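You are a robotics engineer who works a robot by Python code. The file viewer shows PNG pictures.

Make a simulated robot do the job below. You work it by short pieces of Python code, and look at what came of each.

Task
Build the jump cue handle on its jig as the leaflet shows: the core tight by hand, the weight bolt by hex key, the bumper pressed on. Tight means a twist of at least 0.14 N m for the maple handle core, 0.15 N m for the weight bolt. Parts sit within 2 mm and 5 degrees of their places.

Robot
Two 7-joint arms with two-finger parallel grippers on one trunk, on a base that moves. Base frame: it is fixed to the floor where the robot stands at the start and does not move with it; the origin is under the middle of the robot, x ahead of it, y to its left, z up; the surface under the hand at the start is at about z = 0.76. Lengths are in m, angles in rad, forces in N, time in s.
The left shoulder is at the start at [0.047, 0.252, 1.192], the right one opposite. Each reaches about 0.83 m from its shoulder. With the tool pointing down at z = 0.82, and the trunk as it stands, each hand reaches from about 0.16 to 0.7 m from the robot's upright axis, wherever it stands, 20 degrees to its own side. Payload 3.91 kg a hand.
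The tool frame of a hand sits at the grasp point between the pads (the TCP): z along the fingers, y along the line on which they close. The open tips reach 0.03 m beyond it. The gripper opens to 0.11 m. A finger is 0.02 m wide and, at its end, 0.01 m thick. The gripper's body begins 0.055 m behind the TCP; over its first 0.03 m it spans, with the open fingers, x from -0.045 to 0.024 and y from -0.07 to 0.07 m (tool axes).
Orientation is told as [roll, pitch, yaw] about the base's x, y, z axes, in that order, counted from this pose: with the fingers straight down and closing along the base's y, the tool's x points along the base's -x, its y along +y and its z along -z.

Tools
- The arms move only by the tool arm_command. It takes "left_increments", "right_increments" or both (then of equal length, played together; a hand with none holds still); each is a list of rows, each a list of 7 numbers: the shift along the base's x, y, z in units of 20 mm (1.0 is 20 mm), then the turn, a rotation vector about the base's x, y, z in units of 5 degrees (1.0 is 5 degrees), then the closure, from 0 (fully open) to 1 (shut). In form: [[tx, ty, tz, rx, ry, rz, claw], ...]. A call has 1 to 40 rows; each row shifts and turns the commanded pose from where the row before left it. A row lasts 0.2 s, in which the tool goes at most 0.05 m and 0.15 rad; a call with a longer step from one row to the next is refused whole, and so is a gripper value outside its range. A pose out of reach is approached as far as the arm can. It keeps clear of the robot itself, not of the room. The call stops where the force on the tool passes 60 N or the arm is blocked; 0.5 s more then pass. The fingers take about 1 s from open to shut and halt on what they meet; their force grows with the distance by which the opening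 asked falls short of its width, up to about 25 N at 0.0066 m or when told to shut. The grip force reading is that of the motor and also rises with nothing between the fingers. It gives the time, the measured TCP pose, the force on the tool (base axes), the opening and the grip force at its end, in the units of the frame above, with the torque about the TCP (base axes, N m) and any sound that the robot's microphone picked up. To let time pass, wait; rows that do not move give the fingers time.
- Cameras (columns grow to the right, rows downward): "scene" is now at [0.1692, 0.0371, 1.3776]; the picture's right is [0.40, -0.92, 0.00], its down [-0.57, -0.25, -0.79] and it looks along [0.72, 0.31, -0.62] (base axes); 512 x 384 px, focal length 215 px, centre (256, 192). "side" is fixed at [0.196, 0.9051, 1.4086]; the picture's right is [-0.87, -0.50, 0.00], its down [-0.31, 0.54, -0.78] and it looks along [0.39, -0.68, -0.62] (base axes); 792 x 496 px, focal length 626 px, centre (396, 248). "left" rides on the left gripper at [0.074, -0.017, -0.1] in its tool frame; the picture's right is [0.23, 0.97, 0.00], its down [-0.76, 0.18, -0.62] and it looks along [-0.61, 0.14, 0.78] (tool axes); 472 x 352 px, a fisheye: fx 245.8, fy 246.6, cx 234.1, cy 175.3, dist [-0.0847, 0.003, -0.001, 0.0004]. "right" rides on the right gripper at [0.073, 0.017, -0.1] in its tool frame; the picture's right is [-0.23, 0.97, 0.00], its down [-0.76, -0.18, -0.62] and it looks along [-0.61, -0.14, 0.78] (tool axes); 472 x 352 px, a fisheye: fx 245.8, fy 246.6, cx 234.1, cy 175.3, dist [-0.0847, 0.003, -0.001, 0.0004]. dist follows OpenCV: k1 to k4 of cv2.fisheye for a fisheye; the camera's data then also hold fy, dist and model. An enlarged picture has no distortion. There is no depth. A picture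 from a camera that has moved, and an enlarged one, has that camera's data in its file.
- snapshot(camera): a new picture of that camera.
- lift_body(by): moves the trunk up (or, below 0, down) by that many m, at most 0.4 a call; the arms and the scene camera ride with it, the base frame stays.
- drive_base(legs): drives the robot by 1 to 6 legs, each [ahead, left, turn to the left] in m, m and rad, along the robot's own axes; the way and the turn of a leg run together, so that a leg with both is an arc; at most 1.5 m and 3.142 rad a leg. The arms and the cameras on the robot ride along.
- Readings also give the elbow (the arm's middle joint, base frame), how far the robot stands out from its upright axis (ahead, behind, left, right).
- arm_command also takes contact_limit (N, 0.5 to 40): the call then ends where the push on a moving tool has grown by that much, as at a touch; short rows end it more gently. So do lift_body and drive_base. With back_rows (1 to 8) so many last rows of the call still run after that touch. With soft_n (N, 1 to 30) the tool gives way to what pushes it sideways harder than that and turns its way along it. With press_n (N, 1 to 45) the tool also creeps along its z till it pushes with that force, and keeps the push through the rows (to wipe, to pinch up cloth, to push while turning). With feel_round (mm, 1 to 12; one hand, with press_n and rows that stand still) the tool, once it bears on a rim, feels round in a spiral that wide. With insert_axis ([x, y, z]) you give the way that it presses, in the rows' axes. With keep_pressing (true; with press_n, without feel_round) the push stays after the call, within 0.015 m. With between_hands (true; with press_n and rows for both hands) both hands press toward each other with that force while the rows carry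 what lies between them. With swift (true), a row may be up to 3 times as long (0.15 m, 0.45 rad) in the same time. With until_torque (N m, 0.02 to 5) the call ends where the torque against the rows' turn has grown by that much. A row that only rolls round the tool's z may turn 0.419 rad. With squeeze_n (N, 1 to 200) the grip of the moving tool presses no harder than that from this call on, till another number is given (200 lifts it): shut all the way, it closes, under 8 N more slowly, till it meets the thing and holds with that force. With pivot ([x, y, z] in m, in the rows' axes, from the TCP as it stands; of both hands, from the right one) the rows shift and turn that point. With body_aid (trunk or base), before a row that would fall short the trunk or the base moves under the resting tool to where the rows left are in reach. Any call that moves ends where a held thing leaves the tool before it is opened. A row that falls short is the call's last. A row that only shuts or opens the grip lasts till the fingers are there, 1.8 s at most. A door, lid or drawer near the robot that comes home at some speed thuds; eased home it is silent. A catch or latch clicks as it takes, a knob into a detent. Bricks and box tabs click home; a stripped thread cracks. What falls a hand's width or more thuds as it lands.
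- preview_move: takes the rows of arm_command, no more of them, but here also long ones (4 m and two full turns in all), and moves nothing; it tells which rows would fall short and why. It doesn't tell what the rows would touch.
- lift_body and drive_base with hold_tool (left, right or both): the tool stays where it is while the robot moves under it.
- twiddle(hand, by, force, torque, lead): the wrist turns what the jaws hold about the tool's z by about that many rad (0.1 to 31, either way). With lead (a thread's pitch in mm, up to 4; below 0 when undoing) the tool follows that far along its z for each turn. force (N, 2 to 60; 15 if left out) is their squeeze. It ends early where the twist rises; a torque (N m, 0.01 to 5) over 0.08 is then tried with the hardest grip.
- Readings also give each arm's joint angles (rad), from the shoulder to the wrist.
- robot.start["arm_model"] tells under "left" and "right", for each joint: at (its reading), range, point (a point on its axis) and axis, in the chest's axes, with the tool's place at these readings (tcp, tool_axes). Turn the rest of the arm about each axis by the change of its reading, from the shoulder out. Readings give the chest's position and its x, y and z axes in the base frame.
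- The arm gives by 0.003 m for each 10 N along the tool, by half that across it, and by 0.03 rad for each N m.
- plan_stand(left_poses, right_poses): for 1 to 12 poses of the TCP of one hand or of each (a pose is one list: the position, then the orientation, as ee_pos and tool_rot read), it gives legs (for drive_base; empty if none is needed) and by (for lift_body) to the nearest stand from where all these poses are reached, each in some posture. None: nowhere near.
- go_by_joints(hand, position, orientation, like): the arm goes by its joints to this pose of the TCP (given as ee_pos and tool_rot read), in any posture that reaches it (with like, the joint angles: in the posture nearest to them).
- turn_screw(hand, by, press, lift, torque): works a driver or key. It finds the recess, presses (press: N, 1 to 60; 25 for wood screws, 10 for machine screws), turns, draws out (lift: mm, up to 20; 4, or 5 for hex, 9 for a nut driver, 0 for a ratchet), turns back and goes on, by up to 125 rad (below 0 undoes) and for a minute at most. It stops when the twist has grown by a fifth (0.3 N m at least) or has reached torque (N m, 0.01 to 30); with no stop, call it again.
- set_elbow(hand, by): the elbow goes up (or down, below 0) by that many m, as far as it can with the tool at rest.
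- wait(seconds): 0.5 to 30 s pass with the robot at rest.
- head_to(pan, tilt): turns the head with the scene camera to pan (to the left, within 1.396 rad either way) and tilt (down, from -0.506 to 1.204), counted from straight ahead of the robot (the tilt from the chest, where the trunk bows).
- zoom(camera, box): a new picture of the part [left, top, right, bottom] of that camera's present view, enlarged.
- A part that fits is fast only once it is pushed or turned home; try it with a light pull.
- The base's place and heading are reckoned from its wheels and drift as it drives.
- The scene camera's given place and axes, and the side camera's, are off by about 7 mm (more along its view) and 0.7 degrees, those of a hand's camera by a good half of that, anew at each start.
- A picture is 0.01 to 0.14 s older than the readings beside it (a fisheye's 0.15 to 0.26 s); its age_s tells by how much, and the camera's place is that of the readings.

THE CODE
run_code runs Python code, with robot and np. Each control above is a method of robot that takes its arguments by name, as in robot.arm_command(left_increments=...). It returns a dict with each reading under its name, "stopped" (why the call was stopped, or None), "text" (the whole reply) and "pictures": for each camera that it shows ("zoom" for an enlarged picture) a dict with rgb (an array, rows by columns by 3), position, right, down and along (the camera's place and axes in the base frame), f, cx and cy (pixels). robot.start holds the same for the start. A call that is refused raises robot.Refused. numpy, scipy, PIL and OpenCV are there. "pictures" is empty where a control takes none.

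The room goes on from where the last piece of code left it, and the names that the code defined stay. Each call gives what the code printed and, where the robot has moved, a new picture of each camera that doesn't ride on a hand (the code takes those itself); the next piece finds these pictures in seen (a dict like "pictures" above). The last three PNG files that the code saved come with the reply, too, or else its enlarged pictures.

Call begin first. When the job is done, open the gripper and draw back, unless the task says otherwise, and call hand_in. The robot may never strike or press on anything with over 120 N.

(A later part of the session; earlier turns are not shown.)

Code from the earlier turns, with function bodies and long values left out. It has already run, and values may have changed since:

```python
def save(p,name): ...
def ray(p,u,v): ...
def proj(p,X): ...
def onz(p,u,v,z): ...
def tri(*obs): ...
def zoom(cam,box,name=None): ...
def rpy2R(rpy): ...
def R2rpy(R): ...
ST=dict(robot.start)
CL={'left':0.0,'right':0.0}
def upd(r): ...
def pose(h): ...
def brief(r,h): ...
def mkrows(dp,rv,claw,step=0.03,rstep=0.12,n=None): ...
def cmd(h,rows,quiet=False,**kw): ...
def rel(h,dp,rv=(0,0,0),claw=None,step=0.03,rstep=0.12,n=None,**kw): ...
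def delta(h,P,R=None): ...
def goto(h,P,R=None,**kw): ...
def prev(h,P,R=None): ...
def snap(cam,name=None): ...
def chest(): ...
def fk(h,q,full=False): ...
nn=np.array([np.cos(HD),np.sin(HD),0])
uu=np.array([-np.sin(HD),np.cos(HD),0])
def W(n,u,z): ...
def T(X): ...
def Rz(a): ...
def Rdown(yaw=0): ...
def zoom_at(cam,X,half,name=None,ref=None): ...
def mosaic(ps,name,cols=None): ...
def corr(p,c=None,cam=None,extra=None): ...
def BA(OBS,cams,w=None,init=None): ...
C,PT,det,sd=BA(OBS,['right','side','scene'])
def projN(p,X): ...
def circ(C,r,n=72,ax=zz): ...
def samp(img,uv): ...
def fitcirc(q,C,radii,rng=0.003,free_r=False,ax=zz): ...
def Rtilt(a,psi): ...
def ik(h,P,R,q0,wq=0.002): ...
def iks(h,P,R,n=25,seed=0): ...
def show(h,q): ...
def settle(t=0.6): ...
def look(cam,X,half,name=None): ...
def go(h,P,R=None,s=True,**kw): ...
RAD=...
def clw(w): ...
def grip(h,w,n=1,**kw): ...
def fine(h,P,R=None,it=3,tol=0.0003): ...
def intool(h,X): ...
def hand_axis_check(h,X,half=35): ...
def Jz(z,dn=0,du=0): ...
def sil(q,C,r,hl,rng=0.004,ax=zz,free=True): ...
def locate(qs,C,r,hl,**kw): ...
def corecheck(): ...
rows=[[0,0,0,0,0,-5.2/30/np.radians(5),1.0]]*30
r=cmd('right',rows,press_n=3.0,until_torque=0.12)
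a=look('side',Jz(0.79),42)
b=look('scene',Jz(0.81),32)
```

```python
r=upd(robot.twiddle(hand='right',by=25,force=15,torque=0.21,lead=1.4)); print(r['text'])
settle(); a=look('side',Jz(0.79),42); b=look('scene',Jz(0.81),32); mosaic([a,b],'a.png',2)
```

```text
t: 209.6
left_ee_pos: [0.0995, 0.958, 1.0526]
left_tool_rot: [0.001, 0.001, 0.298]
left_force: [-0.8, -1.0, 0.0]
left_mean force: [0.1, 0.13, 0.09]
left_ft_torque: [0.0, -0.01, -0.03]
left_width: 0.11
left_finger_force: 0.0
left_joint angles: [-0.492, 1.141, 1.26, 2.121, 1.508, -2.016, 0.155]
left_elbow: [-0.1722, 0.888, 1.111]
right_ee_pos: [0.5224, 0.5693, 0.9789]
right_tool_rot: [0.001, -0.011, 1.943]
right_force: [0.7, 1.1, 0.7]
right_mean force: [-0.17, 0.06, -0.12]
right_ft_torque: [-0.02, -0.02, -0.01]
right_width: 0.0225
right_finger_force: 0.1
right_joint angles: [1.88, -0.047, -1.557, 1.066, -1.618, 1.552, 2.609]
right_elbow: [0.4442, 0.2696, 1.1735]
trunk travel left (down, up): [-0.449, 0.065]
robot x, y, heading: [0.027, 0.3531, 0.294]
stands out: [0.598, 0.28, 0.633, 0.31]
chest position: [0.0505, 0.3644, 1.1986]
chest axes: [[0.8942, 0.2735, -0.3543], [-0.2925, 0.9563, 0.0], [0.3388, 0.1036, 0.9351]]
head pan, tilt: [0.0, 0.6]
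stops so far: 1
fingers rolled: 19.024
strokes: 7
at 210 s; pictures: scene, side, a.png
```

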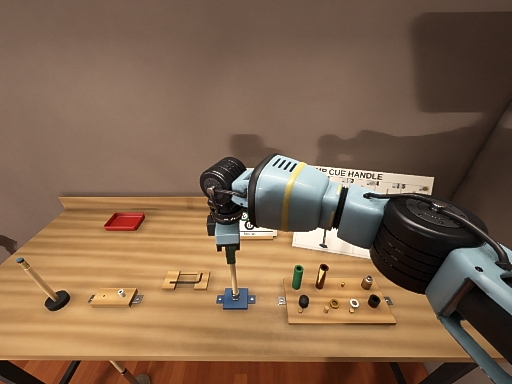

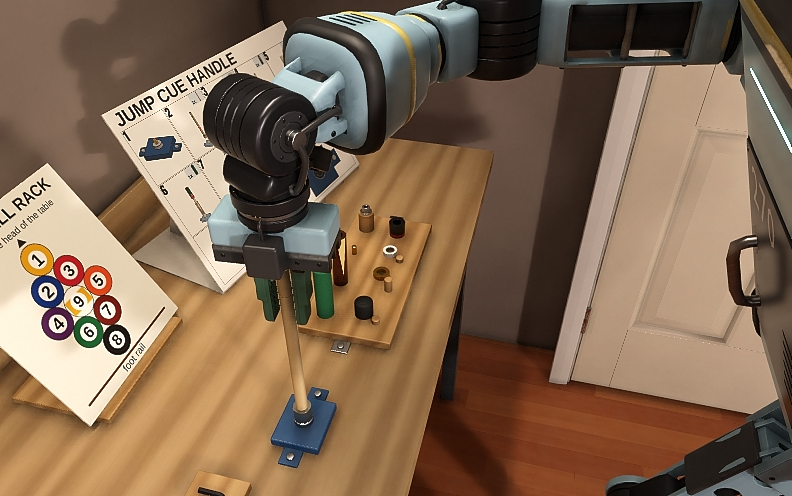

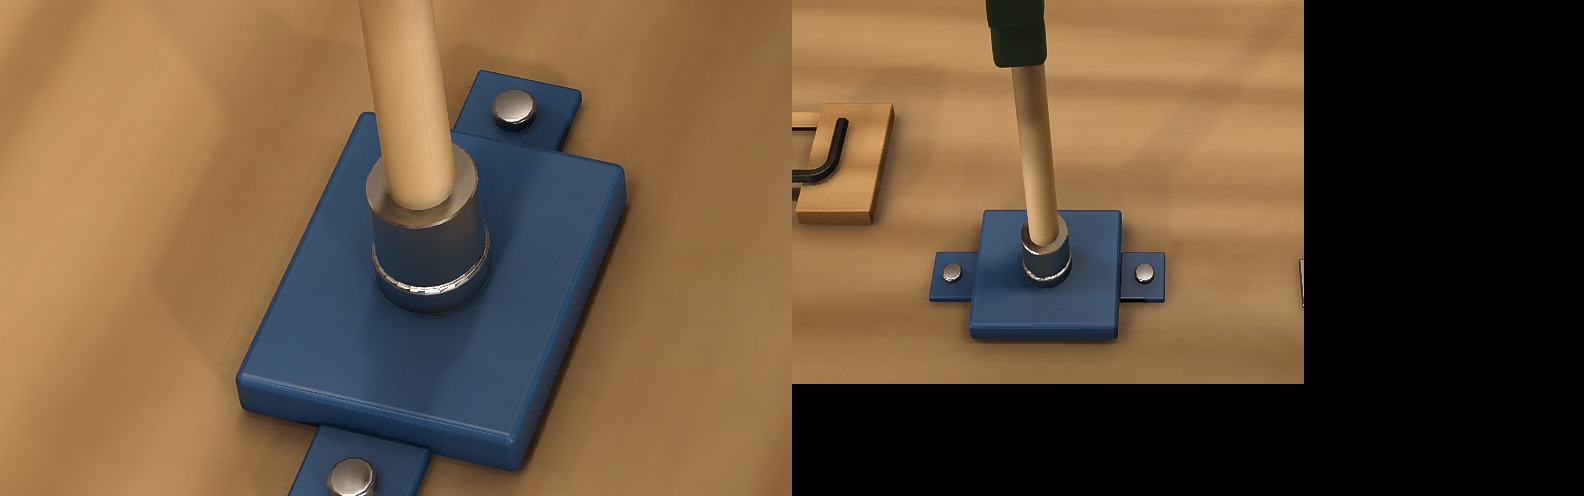

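```python
r=upd(robot.twiddle(hand='right',by=6,force=15,torque=0.21,lead=1.4)); print(r['text'])
settle(); a=look('side',Jz(0.79),42); b=look('scene',Jz(0.81),32); mosaic([a,b],'a.png',2)
```

```text
t: 242.7
left_ee_pos: [0.0995, 0.9579, 1.0526]
left_tool_rot: [0.001, 0.001, 0.298]
left_force: [0.8, 0.1, -0.5]
left_mean force: [0.12, 0.06, 0.04]
left_ft_torque: [0.0, -0.02, 0.0]
left_width: 0.11
left_finger_force: 0.0
left_joint angles: [-0.492, 1.141, 1.26, 2.121, 1.508, -2.016, 0.155]
left_elbow: [-0.1722, 0.888, 1.111]
right_ee_pos: [0.5232, 0.5667, 0.9789]
right_tool_rot: [0.001, -0.01, 2.226]
right_force: [-0.3, -0.4, -0.2]
right_mean force: [-0.7, 0.09, 0.06]
right_ft_torque: [-0.01, 0.02, 0.01]
right_width: 0.0225
right_finger_force: 0.1
right_joint angles: [1.869, -0.044, -1.539, 1.068, -1.635, 1.564, 2.325]
right_elbow: [0.4464, 0.2651, 1.173]
trunk travel left (down, up): [-0.449, 0.065]
robot x, y, heading: [0.027, 0.3531, 0.294]
stands out: [0.602, 0.28, 0.633, 0.309]
chest position: [0.0505, 0.3644, 1.1986]
chest axes: [[0.8942, 0.2735, -0.3543], [-0.2925, 0.9563, 0.0], [0.3388, 0.1036, 0.9351]]
head pan, tilt: [0.0, 0.6]
stops so far: 1
fingers rolled: 6.004
strokes: 5
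at 243 s; pictures: scene, side, a.png
```

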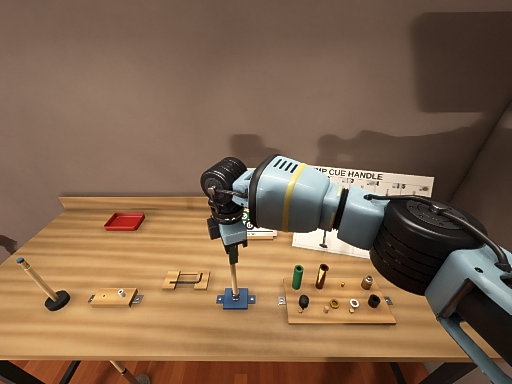

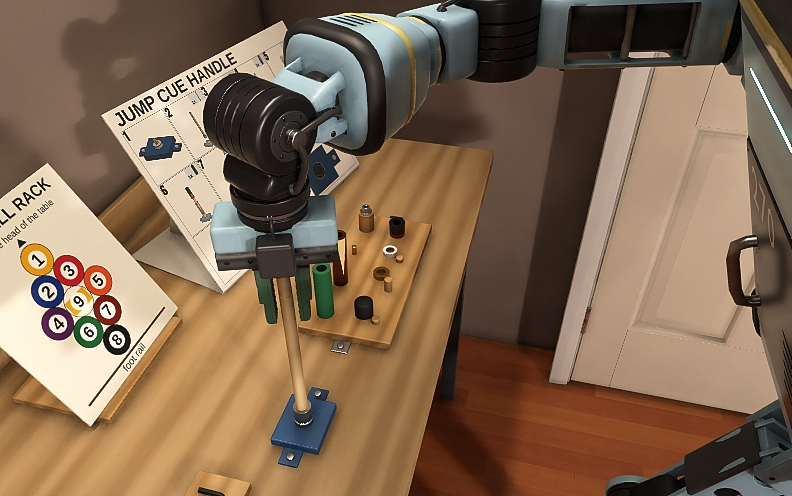

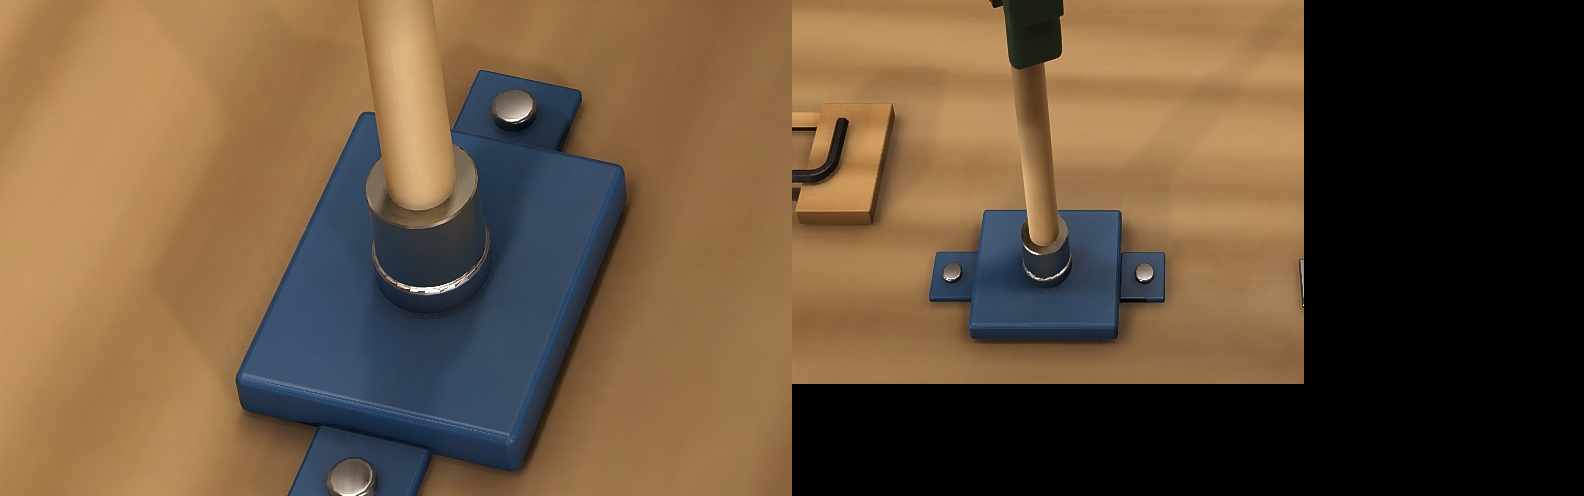

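```python
CL['right']=clw(0.0225)
def ft(h,n=8):
    F=[];Tq=[]
    for i in range(n):
        r=upd(robot.wait(seconds=0.5)); F.append(r[h+'_mean force']); Tq.append(r[h+'_ft_torque'])
    return np.mean(F,0),np.mean(Tq,0)
rel('right',[0,0,0],[0,0,2.0],rstep=0.14); settle()
print('open',ft('right'))
cmd('right',[[0,0,0,0,0,0,1.0]]*3,squeeze_n=200); print('shut',ft('right'))
for i in range(8):
    rel('right',[0,0,0],[0,0,-0.06],quiet=True); F,Tq=ft('right',5); print(ST['right_tool_rot'],F,Tq,ST['right_width'])
```

```text
t 246.7 right pos [0.5236 0.5665 0.979 ] rot [ 0.008 -0.006 -2.059] F [-0.3, 0.3, 0.0] T [-0.05, 0.0, -0.03] w 0.0225 ff 0.1 stopped: None
open (array([-0.1888,  0.0387, -0.0212]), array([-0.02  ,  0.0013,  0.0012]))
t 252.3 right pos [0.523  0.5668 0.979 ] rot [ 0.003 -0.008 -2.057] F [-3.2, 2.3, -0.3] T [0.02, 0.13, -0.06] w 0.0131 ff 25.3 stopped: None
shut (array([-2.5625,  1.045 ,  0.0188]), array([ 0.0675,  0.0988, -0.0213]))
[-0.002, -0.007, -2.113] [-2.75  -0.32   0.238] [-0.004  0.036  0.096] 0.013
[-0.002, -0.008, -2.171] [-3.28   1.038  0.018] [ 0.014 -0.002  0.136] 0.013
[-0.002, -0.008, -2.224] [-3.358  1.214  0.178] [ 0.012 -0.002  0.124] 0.013
[-0.002, -0.008, -2.289] [-3.34   1.388 -0.056] [-0.002 -0.026  0.092] 0.0131
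[0.002, -0.008, -2.352] [-1.89  -0.094  2.486] [0.006 0.168 0.068] 0.0131
[-0.003, -0.008, -2.412] [-2.462  1.686  2.446] [0.024 0.034 0.066] 0.0131
[0.002, -0.012, -2.472] [-2.804  1.508  0.36 ] [0.11  0.158 0.09 ] 0.0134
[0.001, -0.005, -2.531] [-0.912  2.68   0.174] [0.076 0.114 0.08 ] 0.0134
at 281 s; pictures: scene, side
```

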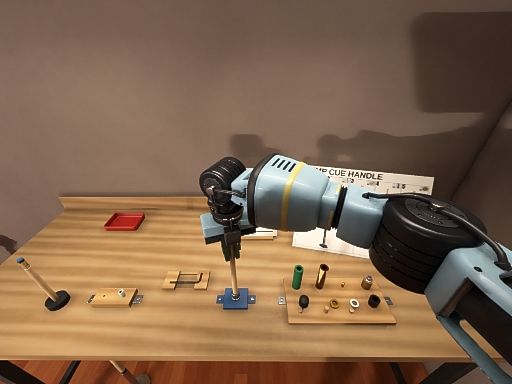

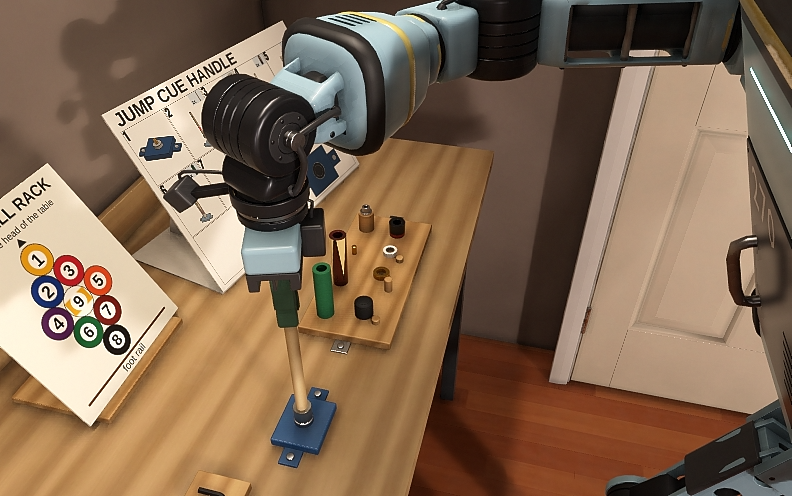

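```python
def reopen():
    grip('right',0.024); settle()
reopen()
go('right',Jz(0.979,0.0,0.0),Rdown(0.5),rstep=0.14); print(T(pose('right')[0]))
cmd('right',[[0,0,0,0,0,0,1.0]]*3,squeeze_n=200); print('shut',ft('right',4))
for lim in (0.15,0.18,0.21):
    y0=ST['right_tool_rot'][2]
    r=cmd('right',[[0,0,0,0,0,-0.05/np.radians(5),1.0]]*16,until_torque=lim); print(lim,'turned',ST['right_tool_rot'][2]-y0, ft('right',4))
    reopen(); cmd('right',[[0,0,0,0,0,0,1.0]]*3,quiet=True)
reopen()
```

```text
t 281.1 right pos [0.524  0.5677 0.9794] rot [ 0.006 -0.009 -2.538] F [-0.3, 0.4, 0.1] T [0.03, -0.01, -0.04] w 0.0245 ff 0.1 stopped: None
t: 286.5
left_ee_pos: [0.0998, 0.9578, 1.0527]
left_tool_rot: [0.001, 0.001, 0.298]
left_force: [0.7, -0.5, 0.1]
left_ft_torque: [0.01, 0.01, 0.0]
left_width: 0.11
left_finger_force: 0.0
left_joint angles: [-0.492, 1.141, 1.26, 2.121, 1.508, -2.016, 0.155]
left_elbow: [-0.1722, 0.888, 1.111]
right_ee_pos: [0.5246, 0.5707, 0.978]
right_tool_rot: [0.002, 0.0, 1.253]
right_force: [0.6, -0.8, 0.1]
right_ft_torque: [0.0, 0.0, -0.04]
right_width: 0.0245
right_finger_force: 0.1
right_joint angles: [1.443, -0.267, -0.709, 1.04, -2.583, 2.005, 3.023]
right_elbow: [0.3886, 0.3173, 1.0647]
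right hand out of reach, approached as far as the arm can: row 19 (row 19: joint 6, 7 at its end (1 is at the shoulder); short by 0.001 m and 0.052 rad)
right joints allow a turn about the tool's z of: [0.0, -6.283]
trunk travel left (down, up): [-0.449, 0.065]
robot x, y, heading: [0.027, 0.353, 0.294]
stands out: [0.602, 0.28, 0.633, 0.32]
chest position: [0.0508, 0.3639, 1.1979]
chest axes: [[0.8942, 0.2735, -0.3543], [-0.2924, 0.9563, 0.0002], [0.3388, 0.1034, 0.9351]]
head pan, tilt: [0.0, 0.6]
stops so far: 1
[0.6674 0.3946 0.9783]
t 288.1 right pos [0.5241 0.5712 0.9784] rot [-0.001  0.002  1.257] F [-1.0, 0.3, 0.1] T [0.0, 0.01, 0.0] w 0.0135 ff 25.4 stopped: None
shut (array([-1.0425,  0.39  , -0.1925]), array([-0.01 ,  0.015,  0.01 ]))
t 293.4 right pos [0.5249 0.5722 0.9789] rot [0.    0.006 1.19 ] F [-13.8, -7.5, 5.8] T [-0.07, -0.03, -0.02] w 0.0135 ff 26.0 stopped: None
0.15 turned -0.06699999999999995 (array([-12.86  ,  -7.7425,   5.1675]), array([-0.045 , -0.0525, -0.0175]))
t 297.5 right pos [0.5248 0.5719 0.979 ] rot [-0.002  0.004  1.19 ] F [-0.3, -0.3, -0.2] T [-0.03, -0.01, 0.0] w 0.0245 ff 0.1 stopped: None
t 299.6 right pos [0.5247 0.572  0.979 ] rot [-0.002  0.004  1.19 ] F [-0.6, 0.3, -0.2] T [0.01, -0.03, 0.03] w 0.0133 ff 25.0 stopped: None
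0.18 turned 0.0 (array([-0.205 , -0.165 ,  0.1175]), array([ 0.0125, -0.0025, -0.0025]))
t 302.2 right pos [0.5248 0.572  0.979 ] rot [-0.002  0.004  1.19 ] F [-0.2, 0.4, 0.0] T [-0.06, 0.0, -0.02] w 0.0244 ff 0.1 stopped: None
t 307.1 right pos [0.5246 0.5721 0.979 ] rot [-0.002  0.004  1.19 ] F [0.1, -0.1, 1.3] T [-0.01, 0.01, -0.01] w 0.0133 ff 25.1 stopped: None
0.21 turned 0.0 (array([-0.135 ,  0.0975,  0.2725]), array([ 0.0125, -0.0025, -0.0225]))
t 309.8 right pos [0.5247 0.572  0.979 ] rot [-0.002  0.004  1.19 ] F [0.0, -0.8, 1.0] T [-0.05, 0.02, 0.02] w 0.0246 ff 0.0 stopped: None
t 311.9 right pos [0.5247 0.5721 0.979 ] rot [-0.002  0.004  1.19 ] F [0.0, -0.2, 0.0] T [0.04, 0.01, 0.0] w 0.0246 ff 0.0 stopped: None
at 313 s; pictures: scene, side
```

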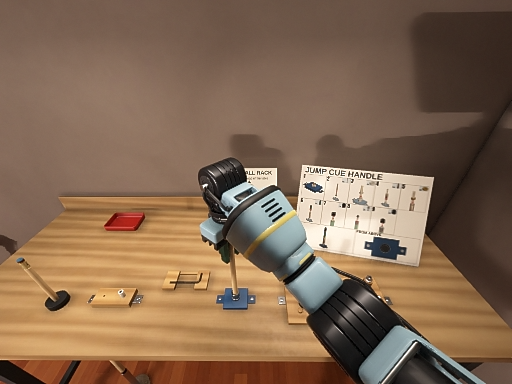

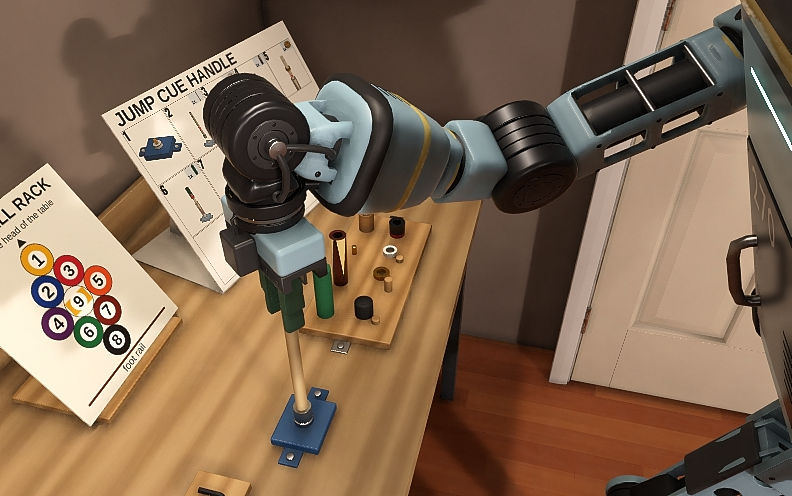

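```python
grip('right',0.04)
rel('right',[0,0,0.08],step=0.02); 
r=rel('right',[0,0,0],[0,0,2.6],rstep=0.14); print(ST['right_joint angles'])
r=upd(robot.go_by_joints(hand='right',position=list(Jz(1.07)),orientation=list(R2rpy(Rdown(0.3))),like=[2.0,-0.05,-1.6,1.06,-1.45,1.6,-2.35])); print(r['text'])
```

```text
t 313.1 right pos [0.5247 0.5721 0.979 ] rot [-0.002  0.004  1.19 ] F [0.5, 0.1, 0.0] T [0.02, 0.02, 0.03] w 0.0406 ff 0.1 stopped: None
t 313.4 right pos [0.5247 0.5721 0.979 ] rot [-0.002  0.004  1.19 ] F [0.4, -0.1, 0.4] T [0.02, -0.03, 0.01] w 0.0406 ff 0.0 stopped: None
t 317.6 right pos [0.5255 0.5728 0.9777] rot [ 0.005  0.008 -2.491] F [-0.1, -0.8, 0.1] T [0.04, 0.01, -0.02] w 0.0406 ff 0.1 stopped: None
[1.73, -0.087, -1.302, 1.038, -1.901, 1.709, 0.719]
t: 322.0
left_ee_pos: [0.0986, 0.958, 1.0511]
left_tool_rot: [0.001, 0.001, 0.298]
left_force: [-0.9, 0.8, 0.7]
left_ft_torque: [0.01, -0.01, -0.03]
left_width: 0.11
left_finger_force: 0.1
left_joint angles: [-0.497, 1.141, 1.25, 2.121, 1.503, -2.009, 0.154]
left_elbow: [-0.1734, 0.8879, 1.1107]
right_ee_pos: [0.5224, 0.5699, 1.0683]
right_tool_rot: [0.002, 0.001, 0.592]
right_force: [-0.3, -0.6, -0.3]
right_ft_torque: [-0.01, -0.03, 0.0]
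right_width: 0.0406
right_finger_force: 0.0
right_joint angles: [2.053, -0.065, -1.557, 1.026, -1.464, 1.641, -2.342]
right_elbow: [0.4381, 0.2704, 1.2344]
trunk travel left (down, up): [-0.449, 0.065]
robot x, y, heading: [0.027, 0.3531, 0.294]
stands out: [0.591, 0.28, 0.633, 0.31]
chest position: [0.0487, 0.3627, 1.2]
chest axes: [[0.8962, 0.2741, -0.349], [-0.2925, 0.9563, -0.0001], [0.3337, 0.1021, 0.9371]]
head pan, tilt: [0.0, 0.6]
stops so far: 1
at 322 s; pictures: scene, side
```

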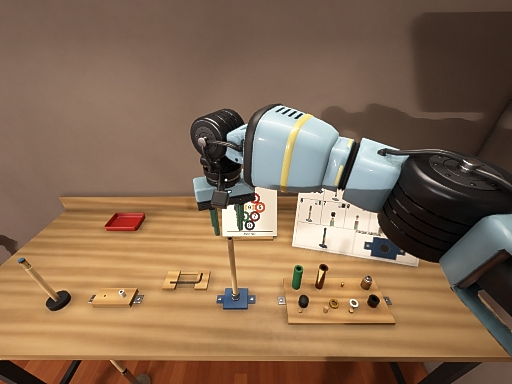

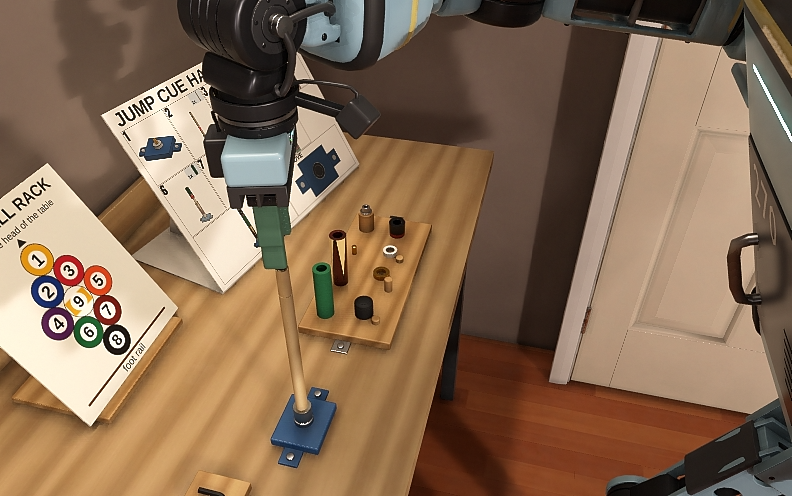

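```python
def odd(r):
    keys=('left_','right_','t:','trunk travel','robot x','stands out','chest ','head pan','stops so far','left joints allow','right joints allow')
    return [l for l in r['text'].split('\n') if not l.startswith(keys)]
def go(h,P,R=None,s=True,tol=0.005,**kw):
    dp,rv=delta(h,P,R)
    if np.linalg.norm(rv)>2.0: raise RuntimeError('large turn; choose its way')
    r=rel(h,dp,rv,quiet=True,**kw)
    if odd(r): print(odd(r))
    if r['stopped']: brief(r,h); raise RuntimeError(r['stopped'])
    if s: r=settle()
    dp,rv=delta(h,P,R)
    if np.linalg.norm(dp)>(tol if s else 0.012) or np.linalg.norm(rv)>0.04: brief(r,h); raise RuntimeError('not reached')
    return r
settle()
go('right',Jz(0.979),Rdown(0.3),step=0.012); print(T(pose('right')[0]))
cmd('right',[[0,0,0,0,0,0,1.0]]*3,squeeze_n=200); print('shut',ft('right',4))
for lim in (0.15,0.18,0.21):
    y0=ST['right_tool_rot'][2]
    r=cmd('right',[[0,0,0,0,0,-0.05/np.radians(5),1.0]]*16,until_torque=lim); print(odd(r)); print(lim,'turned',ST['right_tool_rot'][2]-y0, ft('right',4))
    reopen(); cmd('right',[[0,0,0,0,0,0,1.0]]*3,quiet=True)
reopen()
```

```text
[0.6672 0.3925 0.9821]
t 326.4 right pos [0.5247 0.5692 0.9822] rot [0.001 0.002 0.598] F [0.9, 0.6, -0.5] T [-0.01, 0.04, 0.02] w 0.0134 ff 25.3 stopped: None
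shut (array([-0.36  ,  0.555 ,  0.0525]), array([ 0.0125, -0.005 , -0.0025]))
t 331.2 right pos [0.5246 0.5688 0.9822] rot [0.    0.002 0.201] F [0.0, -0.1, -1.2] T [0.04, 0.02, -0.03] w 0.0134 ff 25.2 stopped: stopped in row 9 (right hand): the torque grew by the amount asked; the commanded pose is now the measured one
['stopped in row 9 (right hand): the torque grew by the amount asked; the commanded pose is now the measured one']
0.15 turned -0.39699999999999996 (array([-0.0025, -0.1575, -0.0025]), array([-0.005 , -0.0025, -0.0225]))
t 333.8 right pos [0.5245 0.5689 0.9822] rot [0.    0.002 0.201] F [0.2, -0.1, 0.4] T [0.01, 0.02, -0.02] w 0.0245 ff 0.1 stopped: None
t 341.0 right pos [0.5247 0.5685 0.9803] rot [-0.003  0.003 -0.592] F [-1.9, -2.6, 0.3] T [0.02, 0.02, 0.19] w 0.0133 ff 25.1 stopped: None
[]
0.18 turned -0.7929999999999999 (array([-2.21, -2.31, -0.01]), array([ 0.025 , -0.0225,  0.1275]))
t 344.0 right pos [0.5239 0.5694 0.9812] rot [-0.003  0.003 -0.597] F [0.3, 0.5, 0.3] T [-0.04, 0.03, 0.03] w 0.0243 ff 0.2 stopped: None
t 351.0 right pos [0.5239 0.5679 0.9806] rot [ 0.     0.005 -1.393] F [-0.2, -0.4, 0.0] T [-0.01, 0.0, 0.1] w 0.0135 ff 24.5 stopped: None
[]
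0.21 turned -0.796 (array([0.0075, 0.0225, 0.21  ]), array([0.0125, 0.    , 0.095 ]))
t 353.6 right pos [0.5239 0.568  0.9806] rot [ 0.001 -0.004 -1.393] F [0.1, 0.0, 0.3] T [0.0, -0.03, 0.02] w 0.0247 ff 0.0 stopped: None
t 355.8 right pos [0.5239 0.5682 0.9807] rot [-0.001 -0.004 -1.393] F [0.0, 0.6, -0.1] T [-0.03, 0.03, 0.02] w 0.0243 ff 0.0 stopped: None
at 356 s; pictures: scene, side
```

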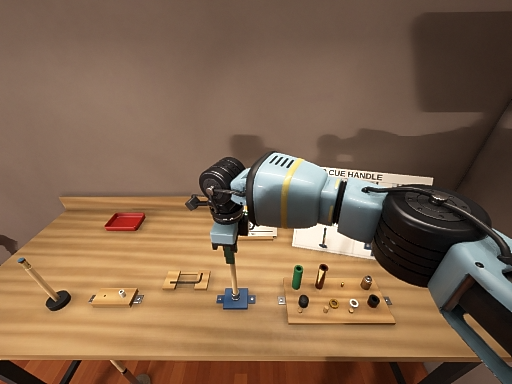

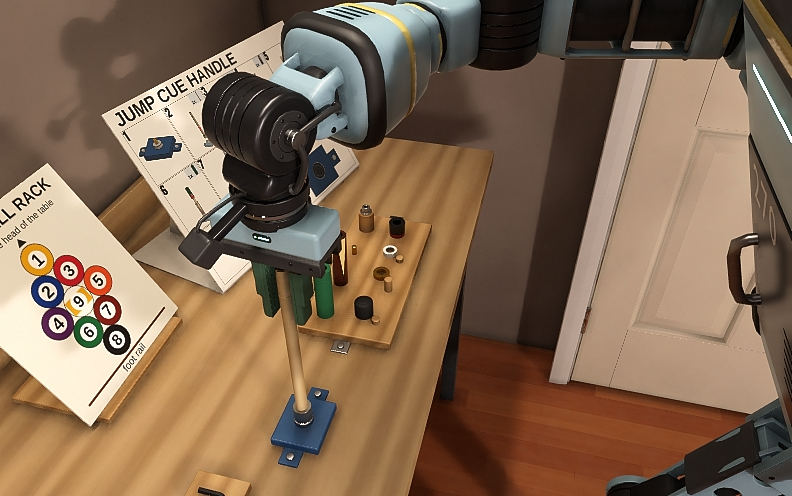

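```python
grip('right',0.04)
go('right',Jz(1.07),None,step=0.02)
go('right',W(0.56,0.25,1.09),Rdown(-0.8),s=False); go('right',W(0.50,0.10,1.08),Rdown(-1.2))
q0=np.array(ST['right_joint angles']); print(q0)
Pt=W(0.58,0.12,1.02); Rt=Rtilt(60,10)
q1,e=ik('right',Pt,Rt,np.array([1.6,0.7,-1.6,2.1,-0.2,-1.0,-1.3])); print(e); show('right',q1)
for s in np.linspace(0,1,9):
    P,R,pts=fk('right',q0+(q1-q0)*s,True); print(np.round(T(P),3),np.round(T(R[:,2]),2),np.round(T(pts[3]),3))
```

```text
t 356.9 right pos [0.5238 0.5682 0.9807] rot [-0.001 -0.004 -1.393] F [0.6, 0.3, -0.2] T [-0.02, 0.0, 0.01] w 0.0402 ff 0.1 stopped: None
[ 2.046  0.993 -1.461  2.224 -1.386  1.702 -0.689]
0.0029676568313687494
[ 1.74  1.12 -1.71  2.49  0.23 -1.21 -1.64] margin 0.02 elbow [ 0.342 -0.204  1.159] wrist [0.421 0.091 1.115]
[0.501 0.098 1.078] [-0. -0. -1.] [ 0.377 -0.18   1.224]
[0.47  0.17  1.071] [-0.14  0.37 -0.92] [ 0.375 -0.183  1.215]
[0.45  0.229 1.092] [-0.21  0.69 -0.69] [ 0.371 -0.186  1.206]
[0.453 0.269 1.126] [-0.15  0.9  -0.4 ] [ 0.367 -0.189  1.197]
[0.482 0.284 1.155] [ 0.05  0.99 -0.14] [ 0.363 -0.192  1.189]
[0.528 0.273 1.16 ] [ 0.35  0.94 -0.01] [ 0.358 -0.195  1.181]
[0.572 0.238 1.134] [ 0.65  0.76 -0.06] [ 0.353 -0.198  1.173]
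[0.594 0.185 1.082] [ 0.84  0.49 -0.25] [ 0.347 -0.201  1.166]
[0.583 0.12  1.019] [ 0.85  0.15 -0.5 ] [ 0.342 -0.204  1.159]
at 363 s; pictures: scene, side
```

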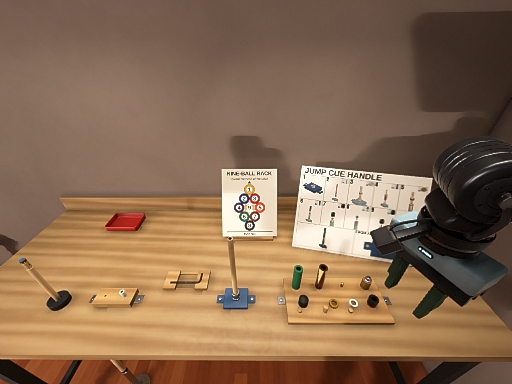

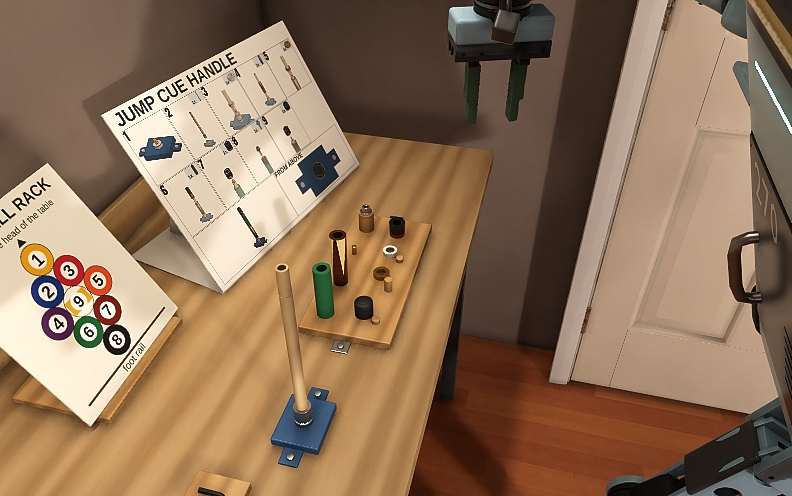

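```python
a=look('side',Jz(1.0),42); b=look('scene',Jz(1.0),32); qs=[corr(a),corr(b)]
cm,i3=locate(qs,Jz(0.995),0.0067,0.006); print(T(cm),i3)
uv,rr,s=fitcirc(qs[0],np.r_[cm[:2],1.012],[0.0066,0.0042],rng=0.005); uv2,rr,s=fitcirc(qs[1],np.r_[cm[:2],1.012],[0.0066,0.0042],rng=0.005)
X,e=tri((qs[0],*uv),(qs[1],*uv2)); print('top',T(X),e)
Pt=W(0.62,0.15,0.99); Rt=Rtilt(60,15)
q1,e=ik('right',Pt,Rt,np.array([1.5,0.6,-1.5,2.1,-0.1,-1.1,-1.6])); print(e); show('right',q1)
r=upd(robot.go_by_joints(hand='right',position=list(Pt),orientation=list(R2rpy(Rt)),like=list(q1))); print(r['text'])
settle(); snap('right','b.png'); mosaic([a,b],'a.png')
```

```text
[0.6662 0.3937 0.995 ] [(np.float64(-0.75), np.float64(13.5), np.float64(2.6)), (np.float64(-0.25), np.float64(13.6), np.float64(1.6))]
top [0.6662 0.3937 1.0131] [np.float64(0.00020252345336583156), np.float64(0.00020252345336585663)]
1.682425285560168e-05
[ 1.55  1.01 -1.56  2.32  0.19 -1.1  -1.76] margin 0.19 elbow [ 0.362 -0.183  1.122] wrist [0.461 0.107 1.085]
t: 367.9
left_ee_pos: [0.0986, 0.9579, 1.0513]
left_tool_rot: [0.001, 0.001, 0.298]
left_force: [-1.0, 0.4, -0.3]
left_ft_torque: [-0.02, 0.0, -0.06]
left_width: 0.11
left_finger_force: 0.1
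left_joint angles: [-0.497, 1.141, 1.248, 2.121, 1.501, -2.007, 0.154]
left_elbow: [-0.1697, 0.8868, 1.1119]
right_ee_pos: [0.5498, 0.324, 0.9902]
right_tool_rot: [0.0, 1.05, -2.581]
right_force: [0.3, -0.4, -0.8]
right_ft_torque: [0.02, 0.02, -0.01]
right_width: 0.0402
right_finger_force: 0.1
right_joint angles: [1.527, 1.009, -1.534, 2.325, 0.192, -1.096, -1.773]
right_elbow: [0.4, -0.0734, 1.1187]
trunk travel left (down, up): [-0.451, 0.063]
robot x, y, heading: [0.027, 0.3531, 0.294]
stands out: [0.531, 0.28, 0.633, 0.582]
chest position: [0.0495, 0.3628, 1.2014]
chest axes: [[0.8968, 0.2743, -0.347], [-0.2925, 0.9563, 0.0], [0.3318, 0.1015, 0.9379]]
head pan, tilt: [0.0, 0.6]
stops so far: 1
at 368 s; pictures: scene, side, b.png, a.png
```

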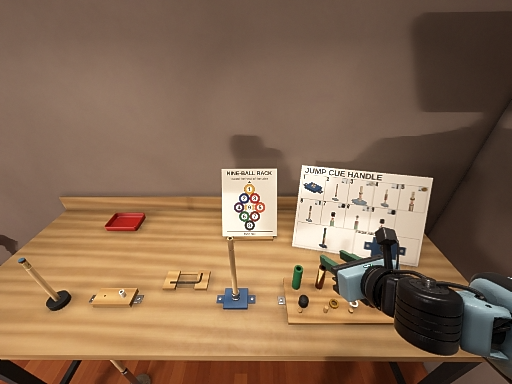

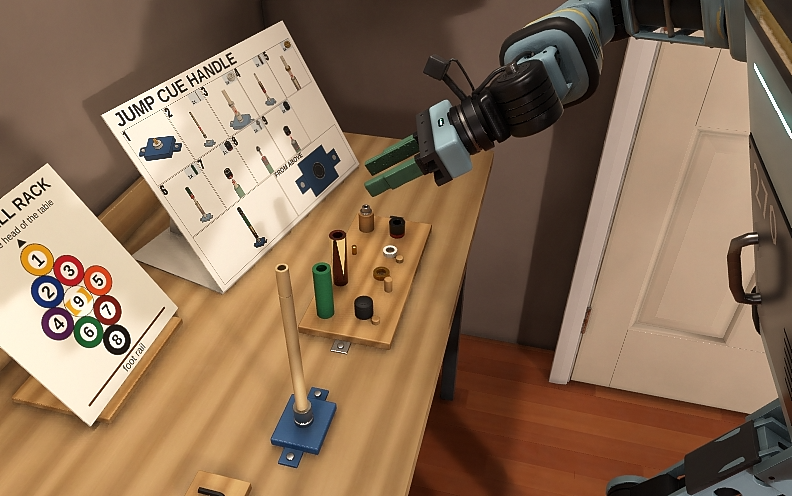

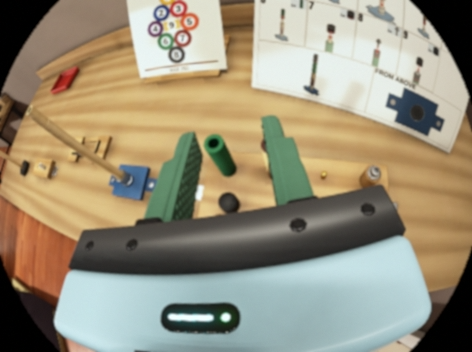

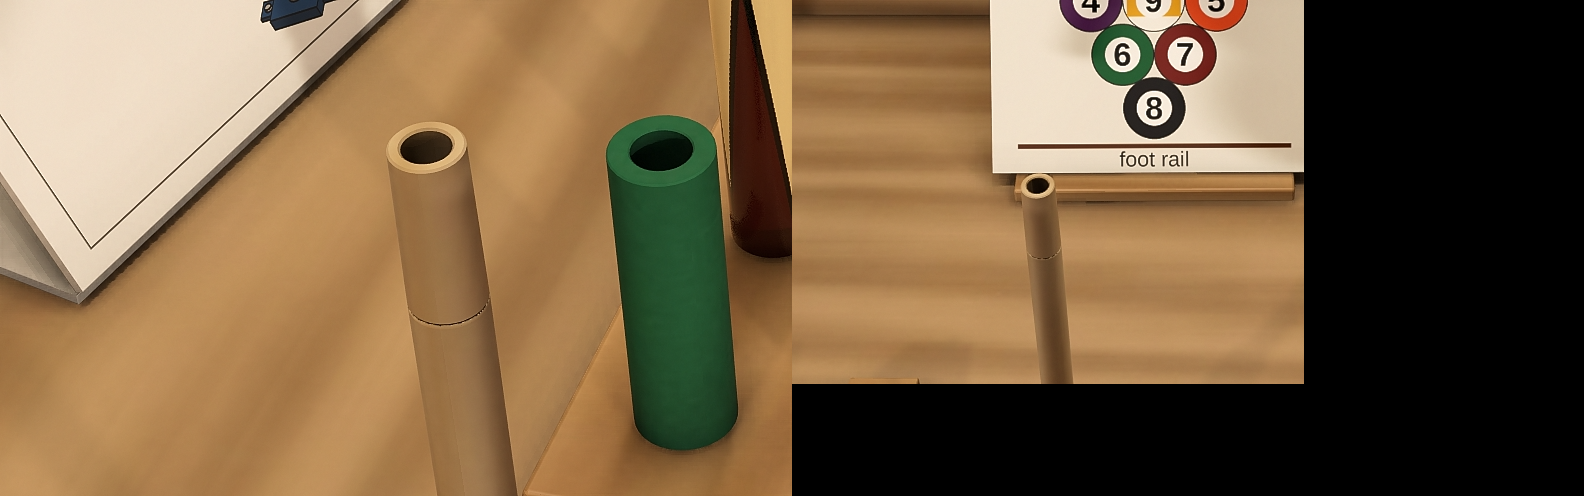

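```python
CT=W(0.6662,0.3937,1.0131)
def hdir(psi): return nn*np.cos(np.radians(psi))+uu*np.sin(np.radians(psi))
Rg=Rtilt(60,30)
def tcp_for(G,R,off): return G-R@np.array(off,float)
grip('right',0.045)
P=tcp_for(Jz(0.90),Rg,[0,0,0.012])
go('right',P-hdir(30)*0.07+[0,0,0.05],Rg,s=False)
go('right',P-hdir(30)*0.05,Rg); go('right',P,Rg,step=0.012)
print(ST['right_joint angles'],T(np.array(ST['right_elbow'])))
a=look('side',Jz(0.92),70); z=look('right',Jz(0.90),70); mosaic([a,z],'a.png')
```

```text
t 369.2 right pos [0.5497 0.3243 0.9907] rot [ 0.001  1.049 -2.589] F [0.2, 0.5, 0.3] T [0.04, 0.0, 0.0] w 0.0454 ff 0.1 stopped: None
[1.44, 0.328, -1.606, 1.772, 0.08, -0.993, -1.827] [0.4592 0.0044 1.0423]
at 375 s; pictures: scene, side, a.png
```

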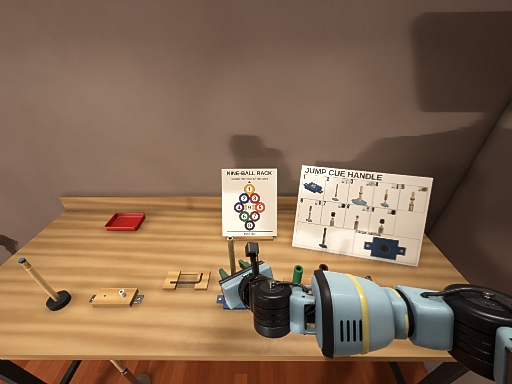

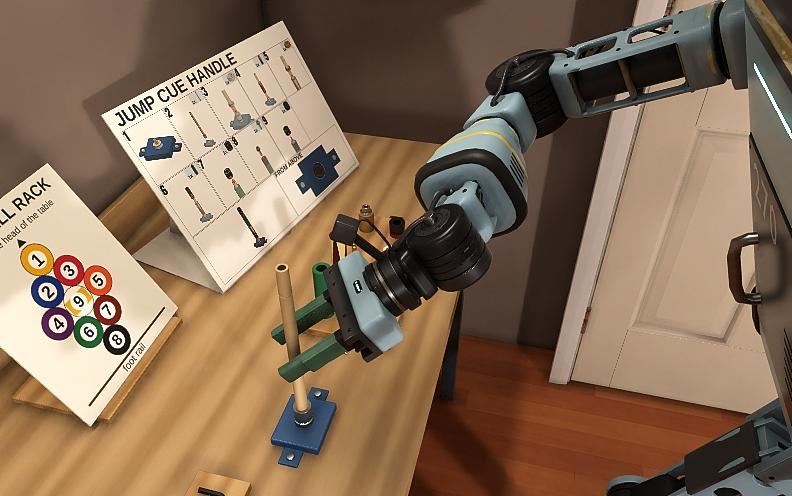

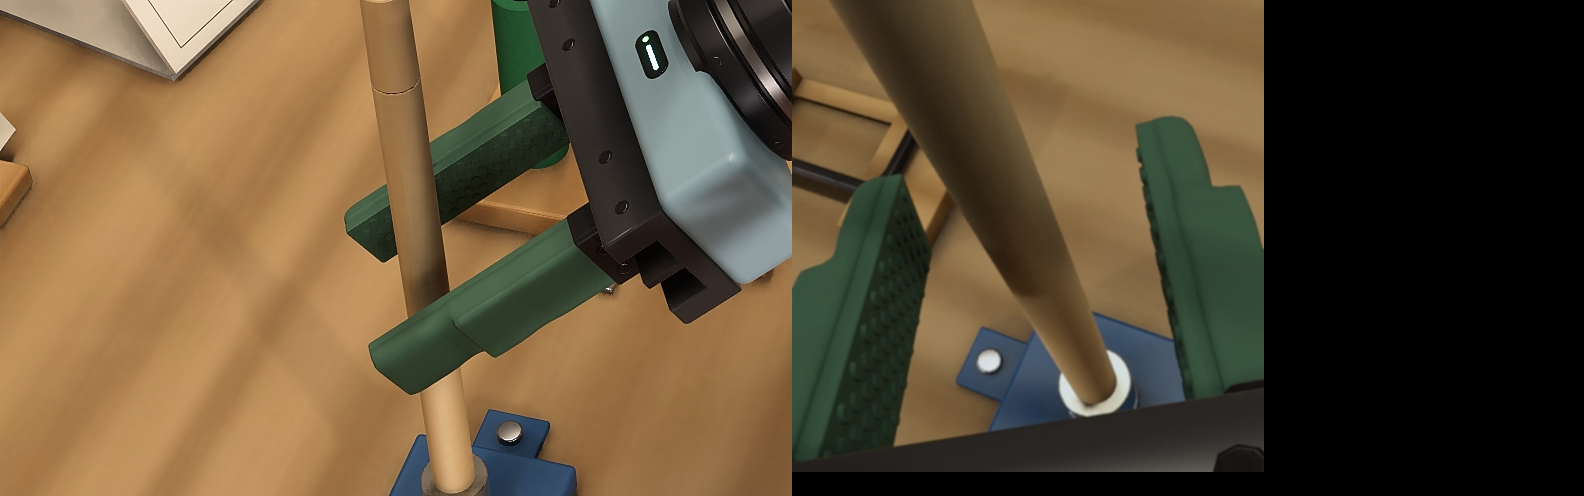

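```python
go('right',tcp_for(Jz(0.815),Rg,[0,0,0.012]),Rg,step=0.015)
r=goto('right',tcp_for(Jz(0.7945),Rg,[0,0,0.012]),Rg,step=0.003,contact_limit=4); settle(); print(T(pose('right')[0]),intool('right',Jz(0.7945)))
print(ST['right_joint angles'],T(np.array(ST['right_elbow'])))
a=look('side',Jz(0.80),50); z=look('right',Jz(0.79),50); mosaic([a,z],'a.png')
```

```text
t 379.0 right pos [0.5146 0.5631 0.8004] rot [ 0.003  1.046 -2.323] F [-0.5, 0.2, 0.2] T [0.03, -0.03, 0.02] w 0.0454 ff 0.0 stopped: None
[0.6558 0.3897 0.8005] [-0.      0.0017  0.0119]
[1.279, 0.262, -1.663, 1.518, -0.157, -0.822, -1.698] [0.4341 0.0259 0.9922]
at 380 s; pictures: scene, side, a.png
```

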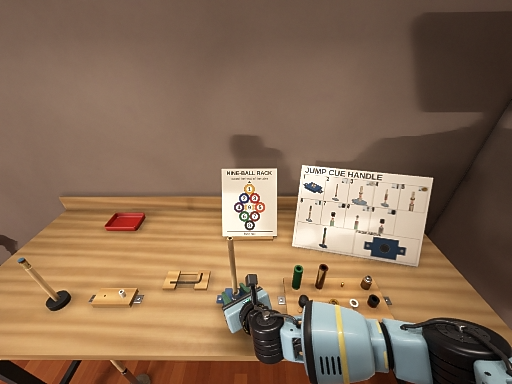

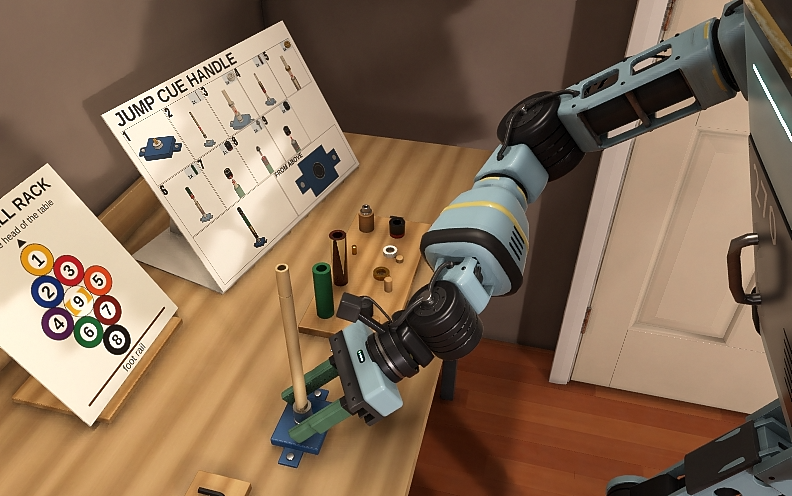

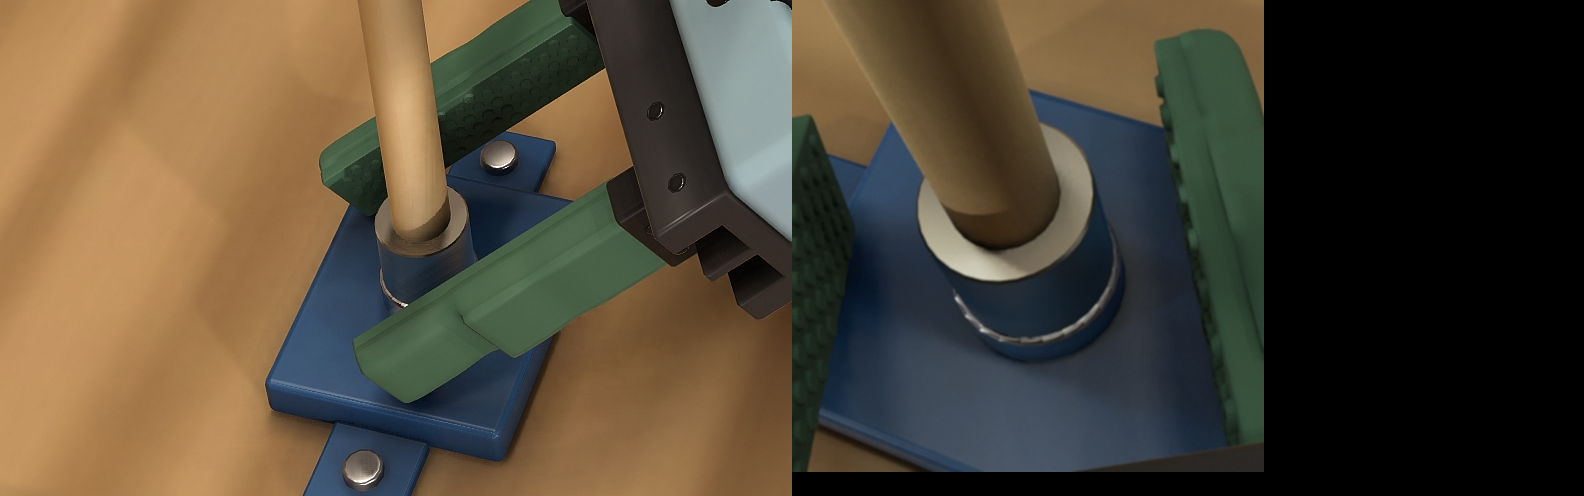

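```python
p,R=pose('right'); rel('right',R[:,1]*0.0012,quiet=True); settle()
F0,T0=ft('right',6); print('open',F0,T0)
grip('right',0.028); cmd('right',[[0,0,0,0,0,0,1.0]]*3,squeeze_n=200)
def twist(h,n=6):
    F,Tq=ft(h,n); p,_=pose(h); d=p-Jz(p[2]); return Tq[2]+np.cross(d,F)[2],F,Tq
print('shut',twist('right'))
for i in range(10):
    p,_=pose('right'); piv=Jz(0.79)-p
    r=cmd('right',[[0,0,0,0,0,-0.012/np.radians(5),1.0]],pivot=[float(x) for x in piv],quiet=True)
    tw,F,Tq=twist('right'); print(ST['right_tool_rot'],round(tw,3),F,Tq,ST['right_width'],odd(r))
    if tw>0.195: break
```

```text
open [-0.0067 -0.0167  0.0433] [0.0033 0.0067 0.0067]
t 384.2 right pos [0.5163 0.5617 0.8026] rot [ 0.002  1.047 -2.331] F [-0.4, 0.3, -0.6] T [0.0, -0.02, 0.0] w 0.0285 ff 0.0 stopped: None
t 385.2 right pos [0.5169 0.5612 0.8026] rot [ 0.004  1.047 -2.331] F [2.4, -2.1, -0.1] T [-0.04, -0.01, -0.07] w 0.0217 ff 25.4 stopped: None
shut (np.float64(-0.00791482577409406), array([ 2.02  , -1.745 ,  0.2267]), array([-0.025 , -0.0267, -0.035 ]))
[0.004, 1.046, -2.334] 0.185 [ 1.1617 -0.6633  0.0533] [0.005  0.01   0.1717] 0.0217 []
[0.004, 1.046, -2.342] 0.185 [ 0.745  -0.3783  0.0583] [-0.005  -0.005   0.1767] 0.0217 []
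[0.003, 1.046, -2.353] 0.181 [ 1.0133 -0.6967  0.1767] [-0.0083 -0.0167  0.1683] 0.0217 []
[0.002, 1.048, -2.367] 0.191 [ 2.8467 -0.0317 -0.0567] [-0.0083 -0.0117  0.1683] 0.0217 []
[0.002, 1.048, -2.38] 0.213 [ 2.7433 -0.16    0.0633] [0.015  0.0067 0.19  ] 0.0217 []
at 406 s; pictures: scene, side
```

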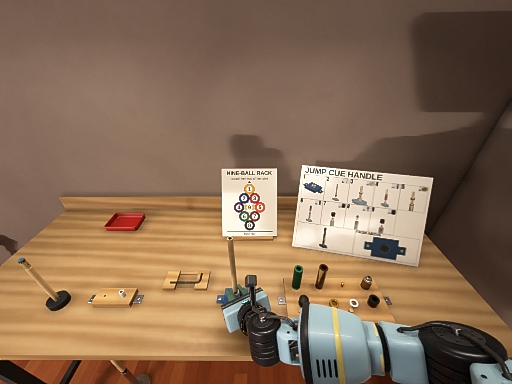

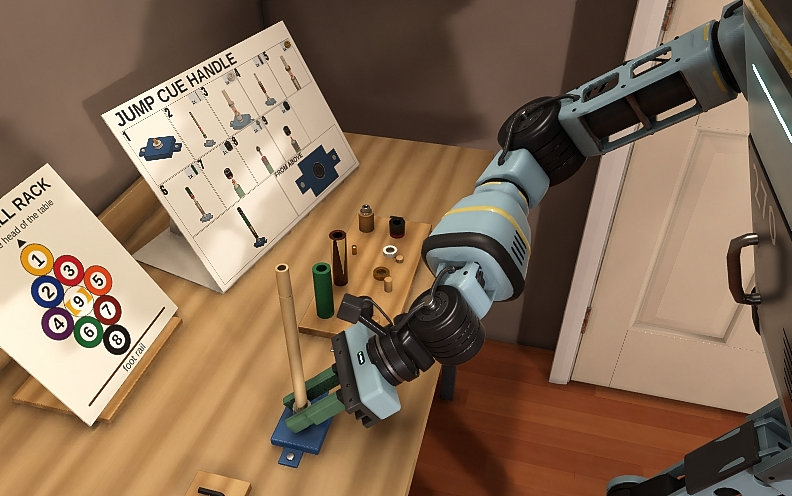

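```python
grip('right',0.045); settle()
p,R=pose('right'); go('right',p+[0,0,0.03],R,step=0.01,s=False)
go('right',p+[0,0,0.06]-hdir(30)*0.07,Rg,s=False)
go('right',W(0.585,0.33,0.93),Rg,s=False)
KT=np.array([-0.01,0,0.03])   # lowest corner of the tilted fingers, tool axes
def tcp_corner(C,zc,fw,a,psi):
    R=Rtilt(a,psi); K=np.r_[C[:2],zc]+hdir(psi)*fw
    return K-R@KT,R
grip('right',0.034)
P,R=tcp_corner(PT['wr'],0.774,0.003,60,-8)
go('right',P+[0,0,0.14]-nn*0.02,R,s=False)
go('right',P+[0,0,0.025],R,step=0.02)
print(ST['right_joint angles'],T(np.array(ST['right_elbow'])))
z=look('right',PT['wr'],45); q=corr(z); uv,rr,s=fitcirc(q,PT['wr'],RAD['wr'],rng=0.004,free_r=True); X=onz(q,*uv,PT['wr'][2]); print(T(X),rr*2000,s,T(PT['wr']))
a=look('side',PT['wr'],45); mosaic([a,z],'a.png')
```

```text
t 406.3 right pos [0.5142 0.5624 0.8017] rot [ 0.002  1.048 -2.39 ] F [-0.9, 0.6, 0.4] T [-0.01, -0.02, -0.03] w 0.0442 ff 0.1 stopped: None
t 410.5 right pos [0.4634 0.4842 0.9273] rot [ 0.001  1.046 -2.322] F [0.3, -0.8, -0.2] T [0.01, 0.0, 0.01] w 0.0332 ff 0.0 stopped: None
[1.147, 0.937, -1.559, 1.995, -0.257, -1.201, -1.386] [ 0.3295 -0.1681  1.0403]
[0.6435 0.0573 0.7798] [22.7351 14.3732] 1.9541284145723727 [0.6404 0.0586 0.7798]
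at 415 s; pictures: scene, side, a.png
```

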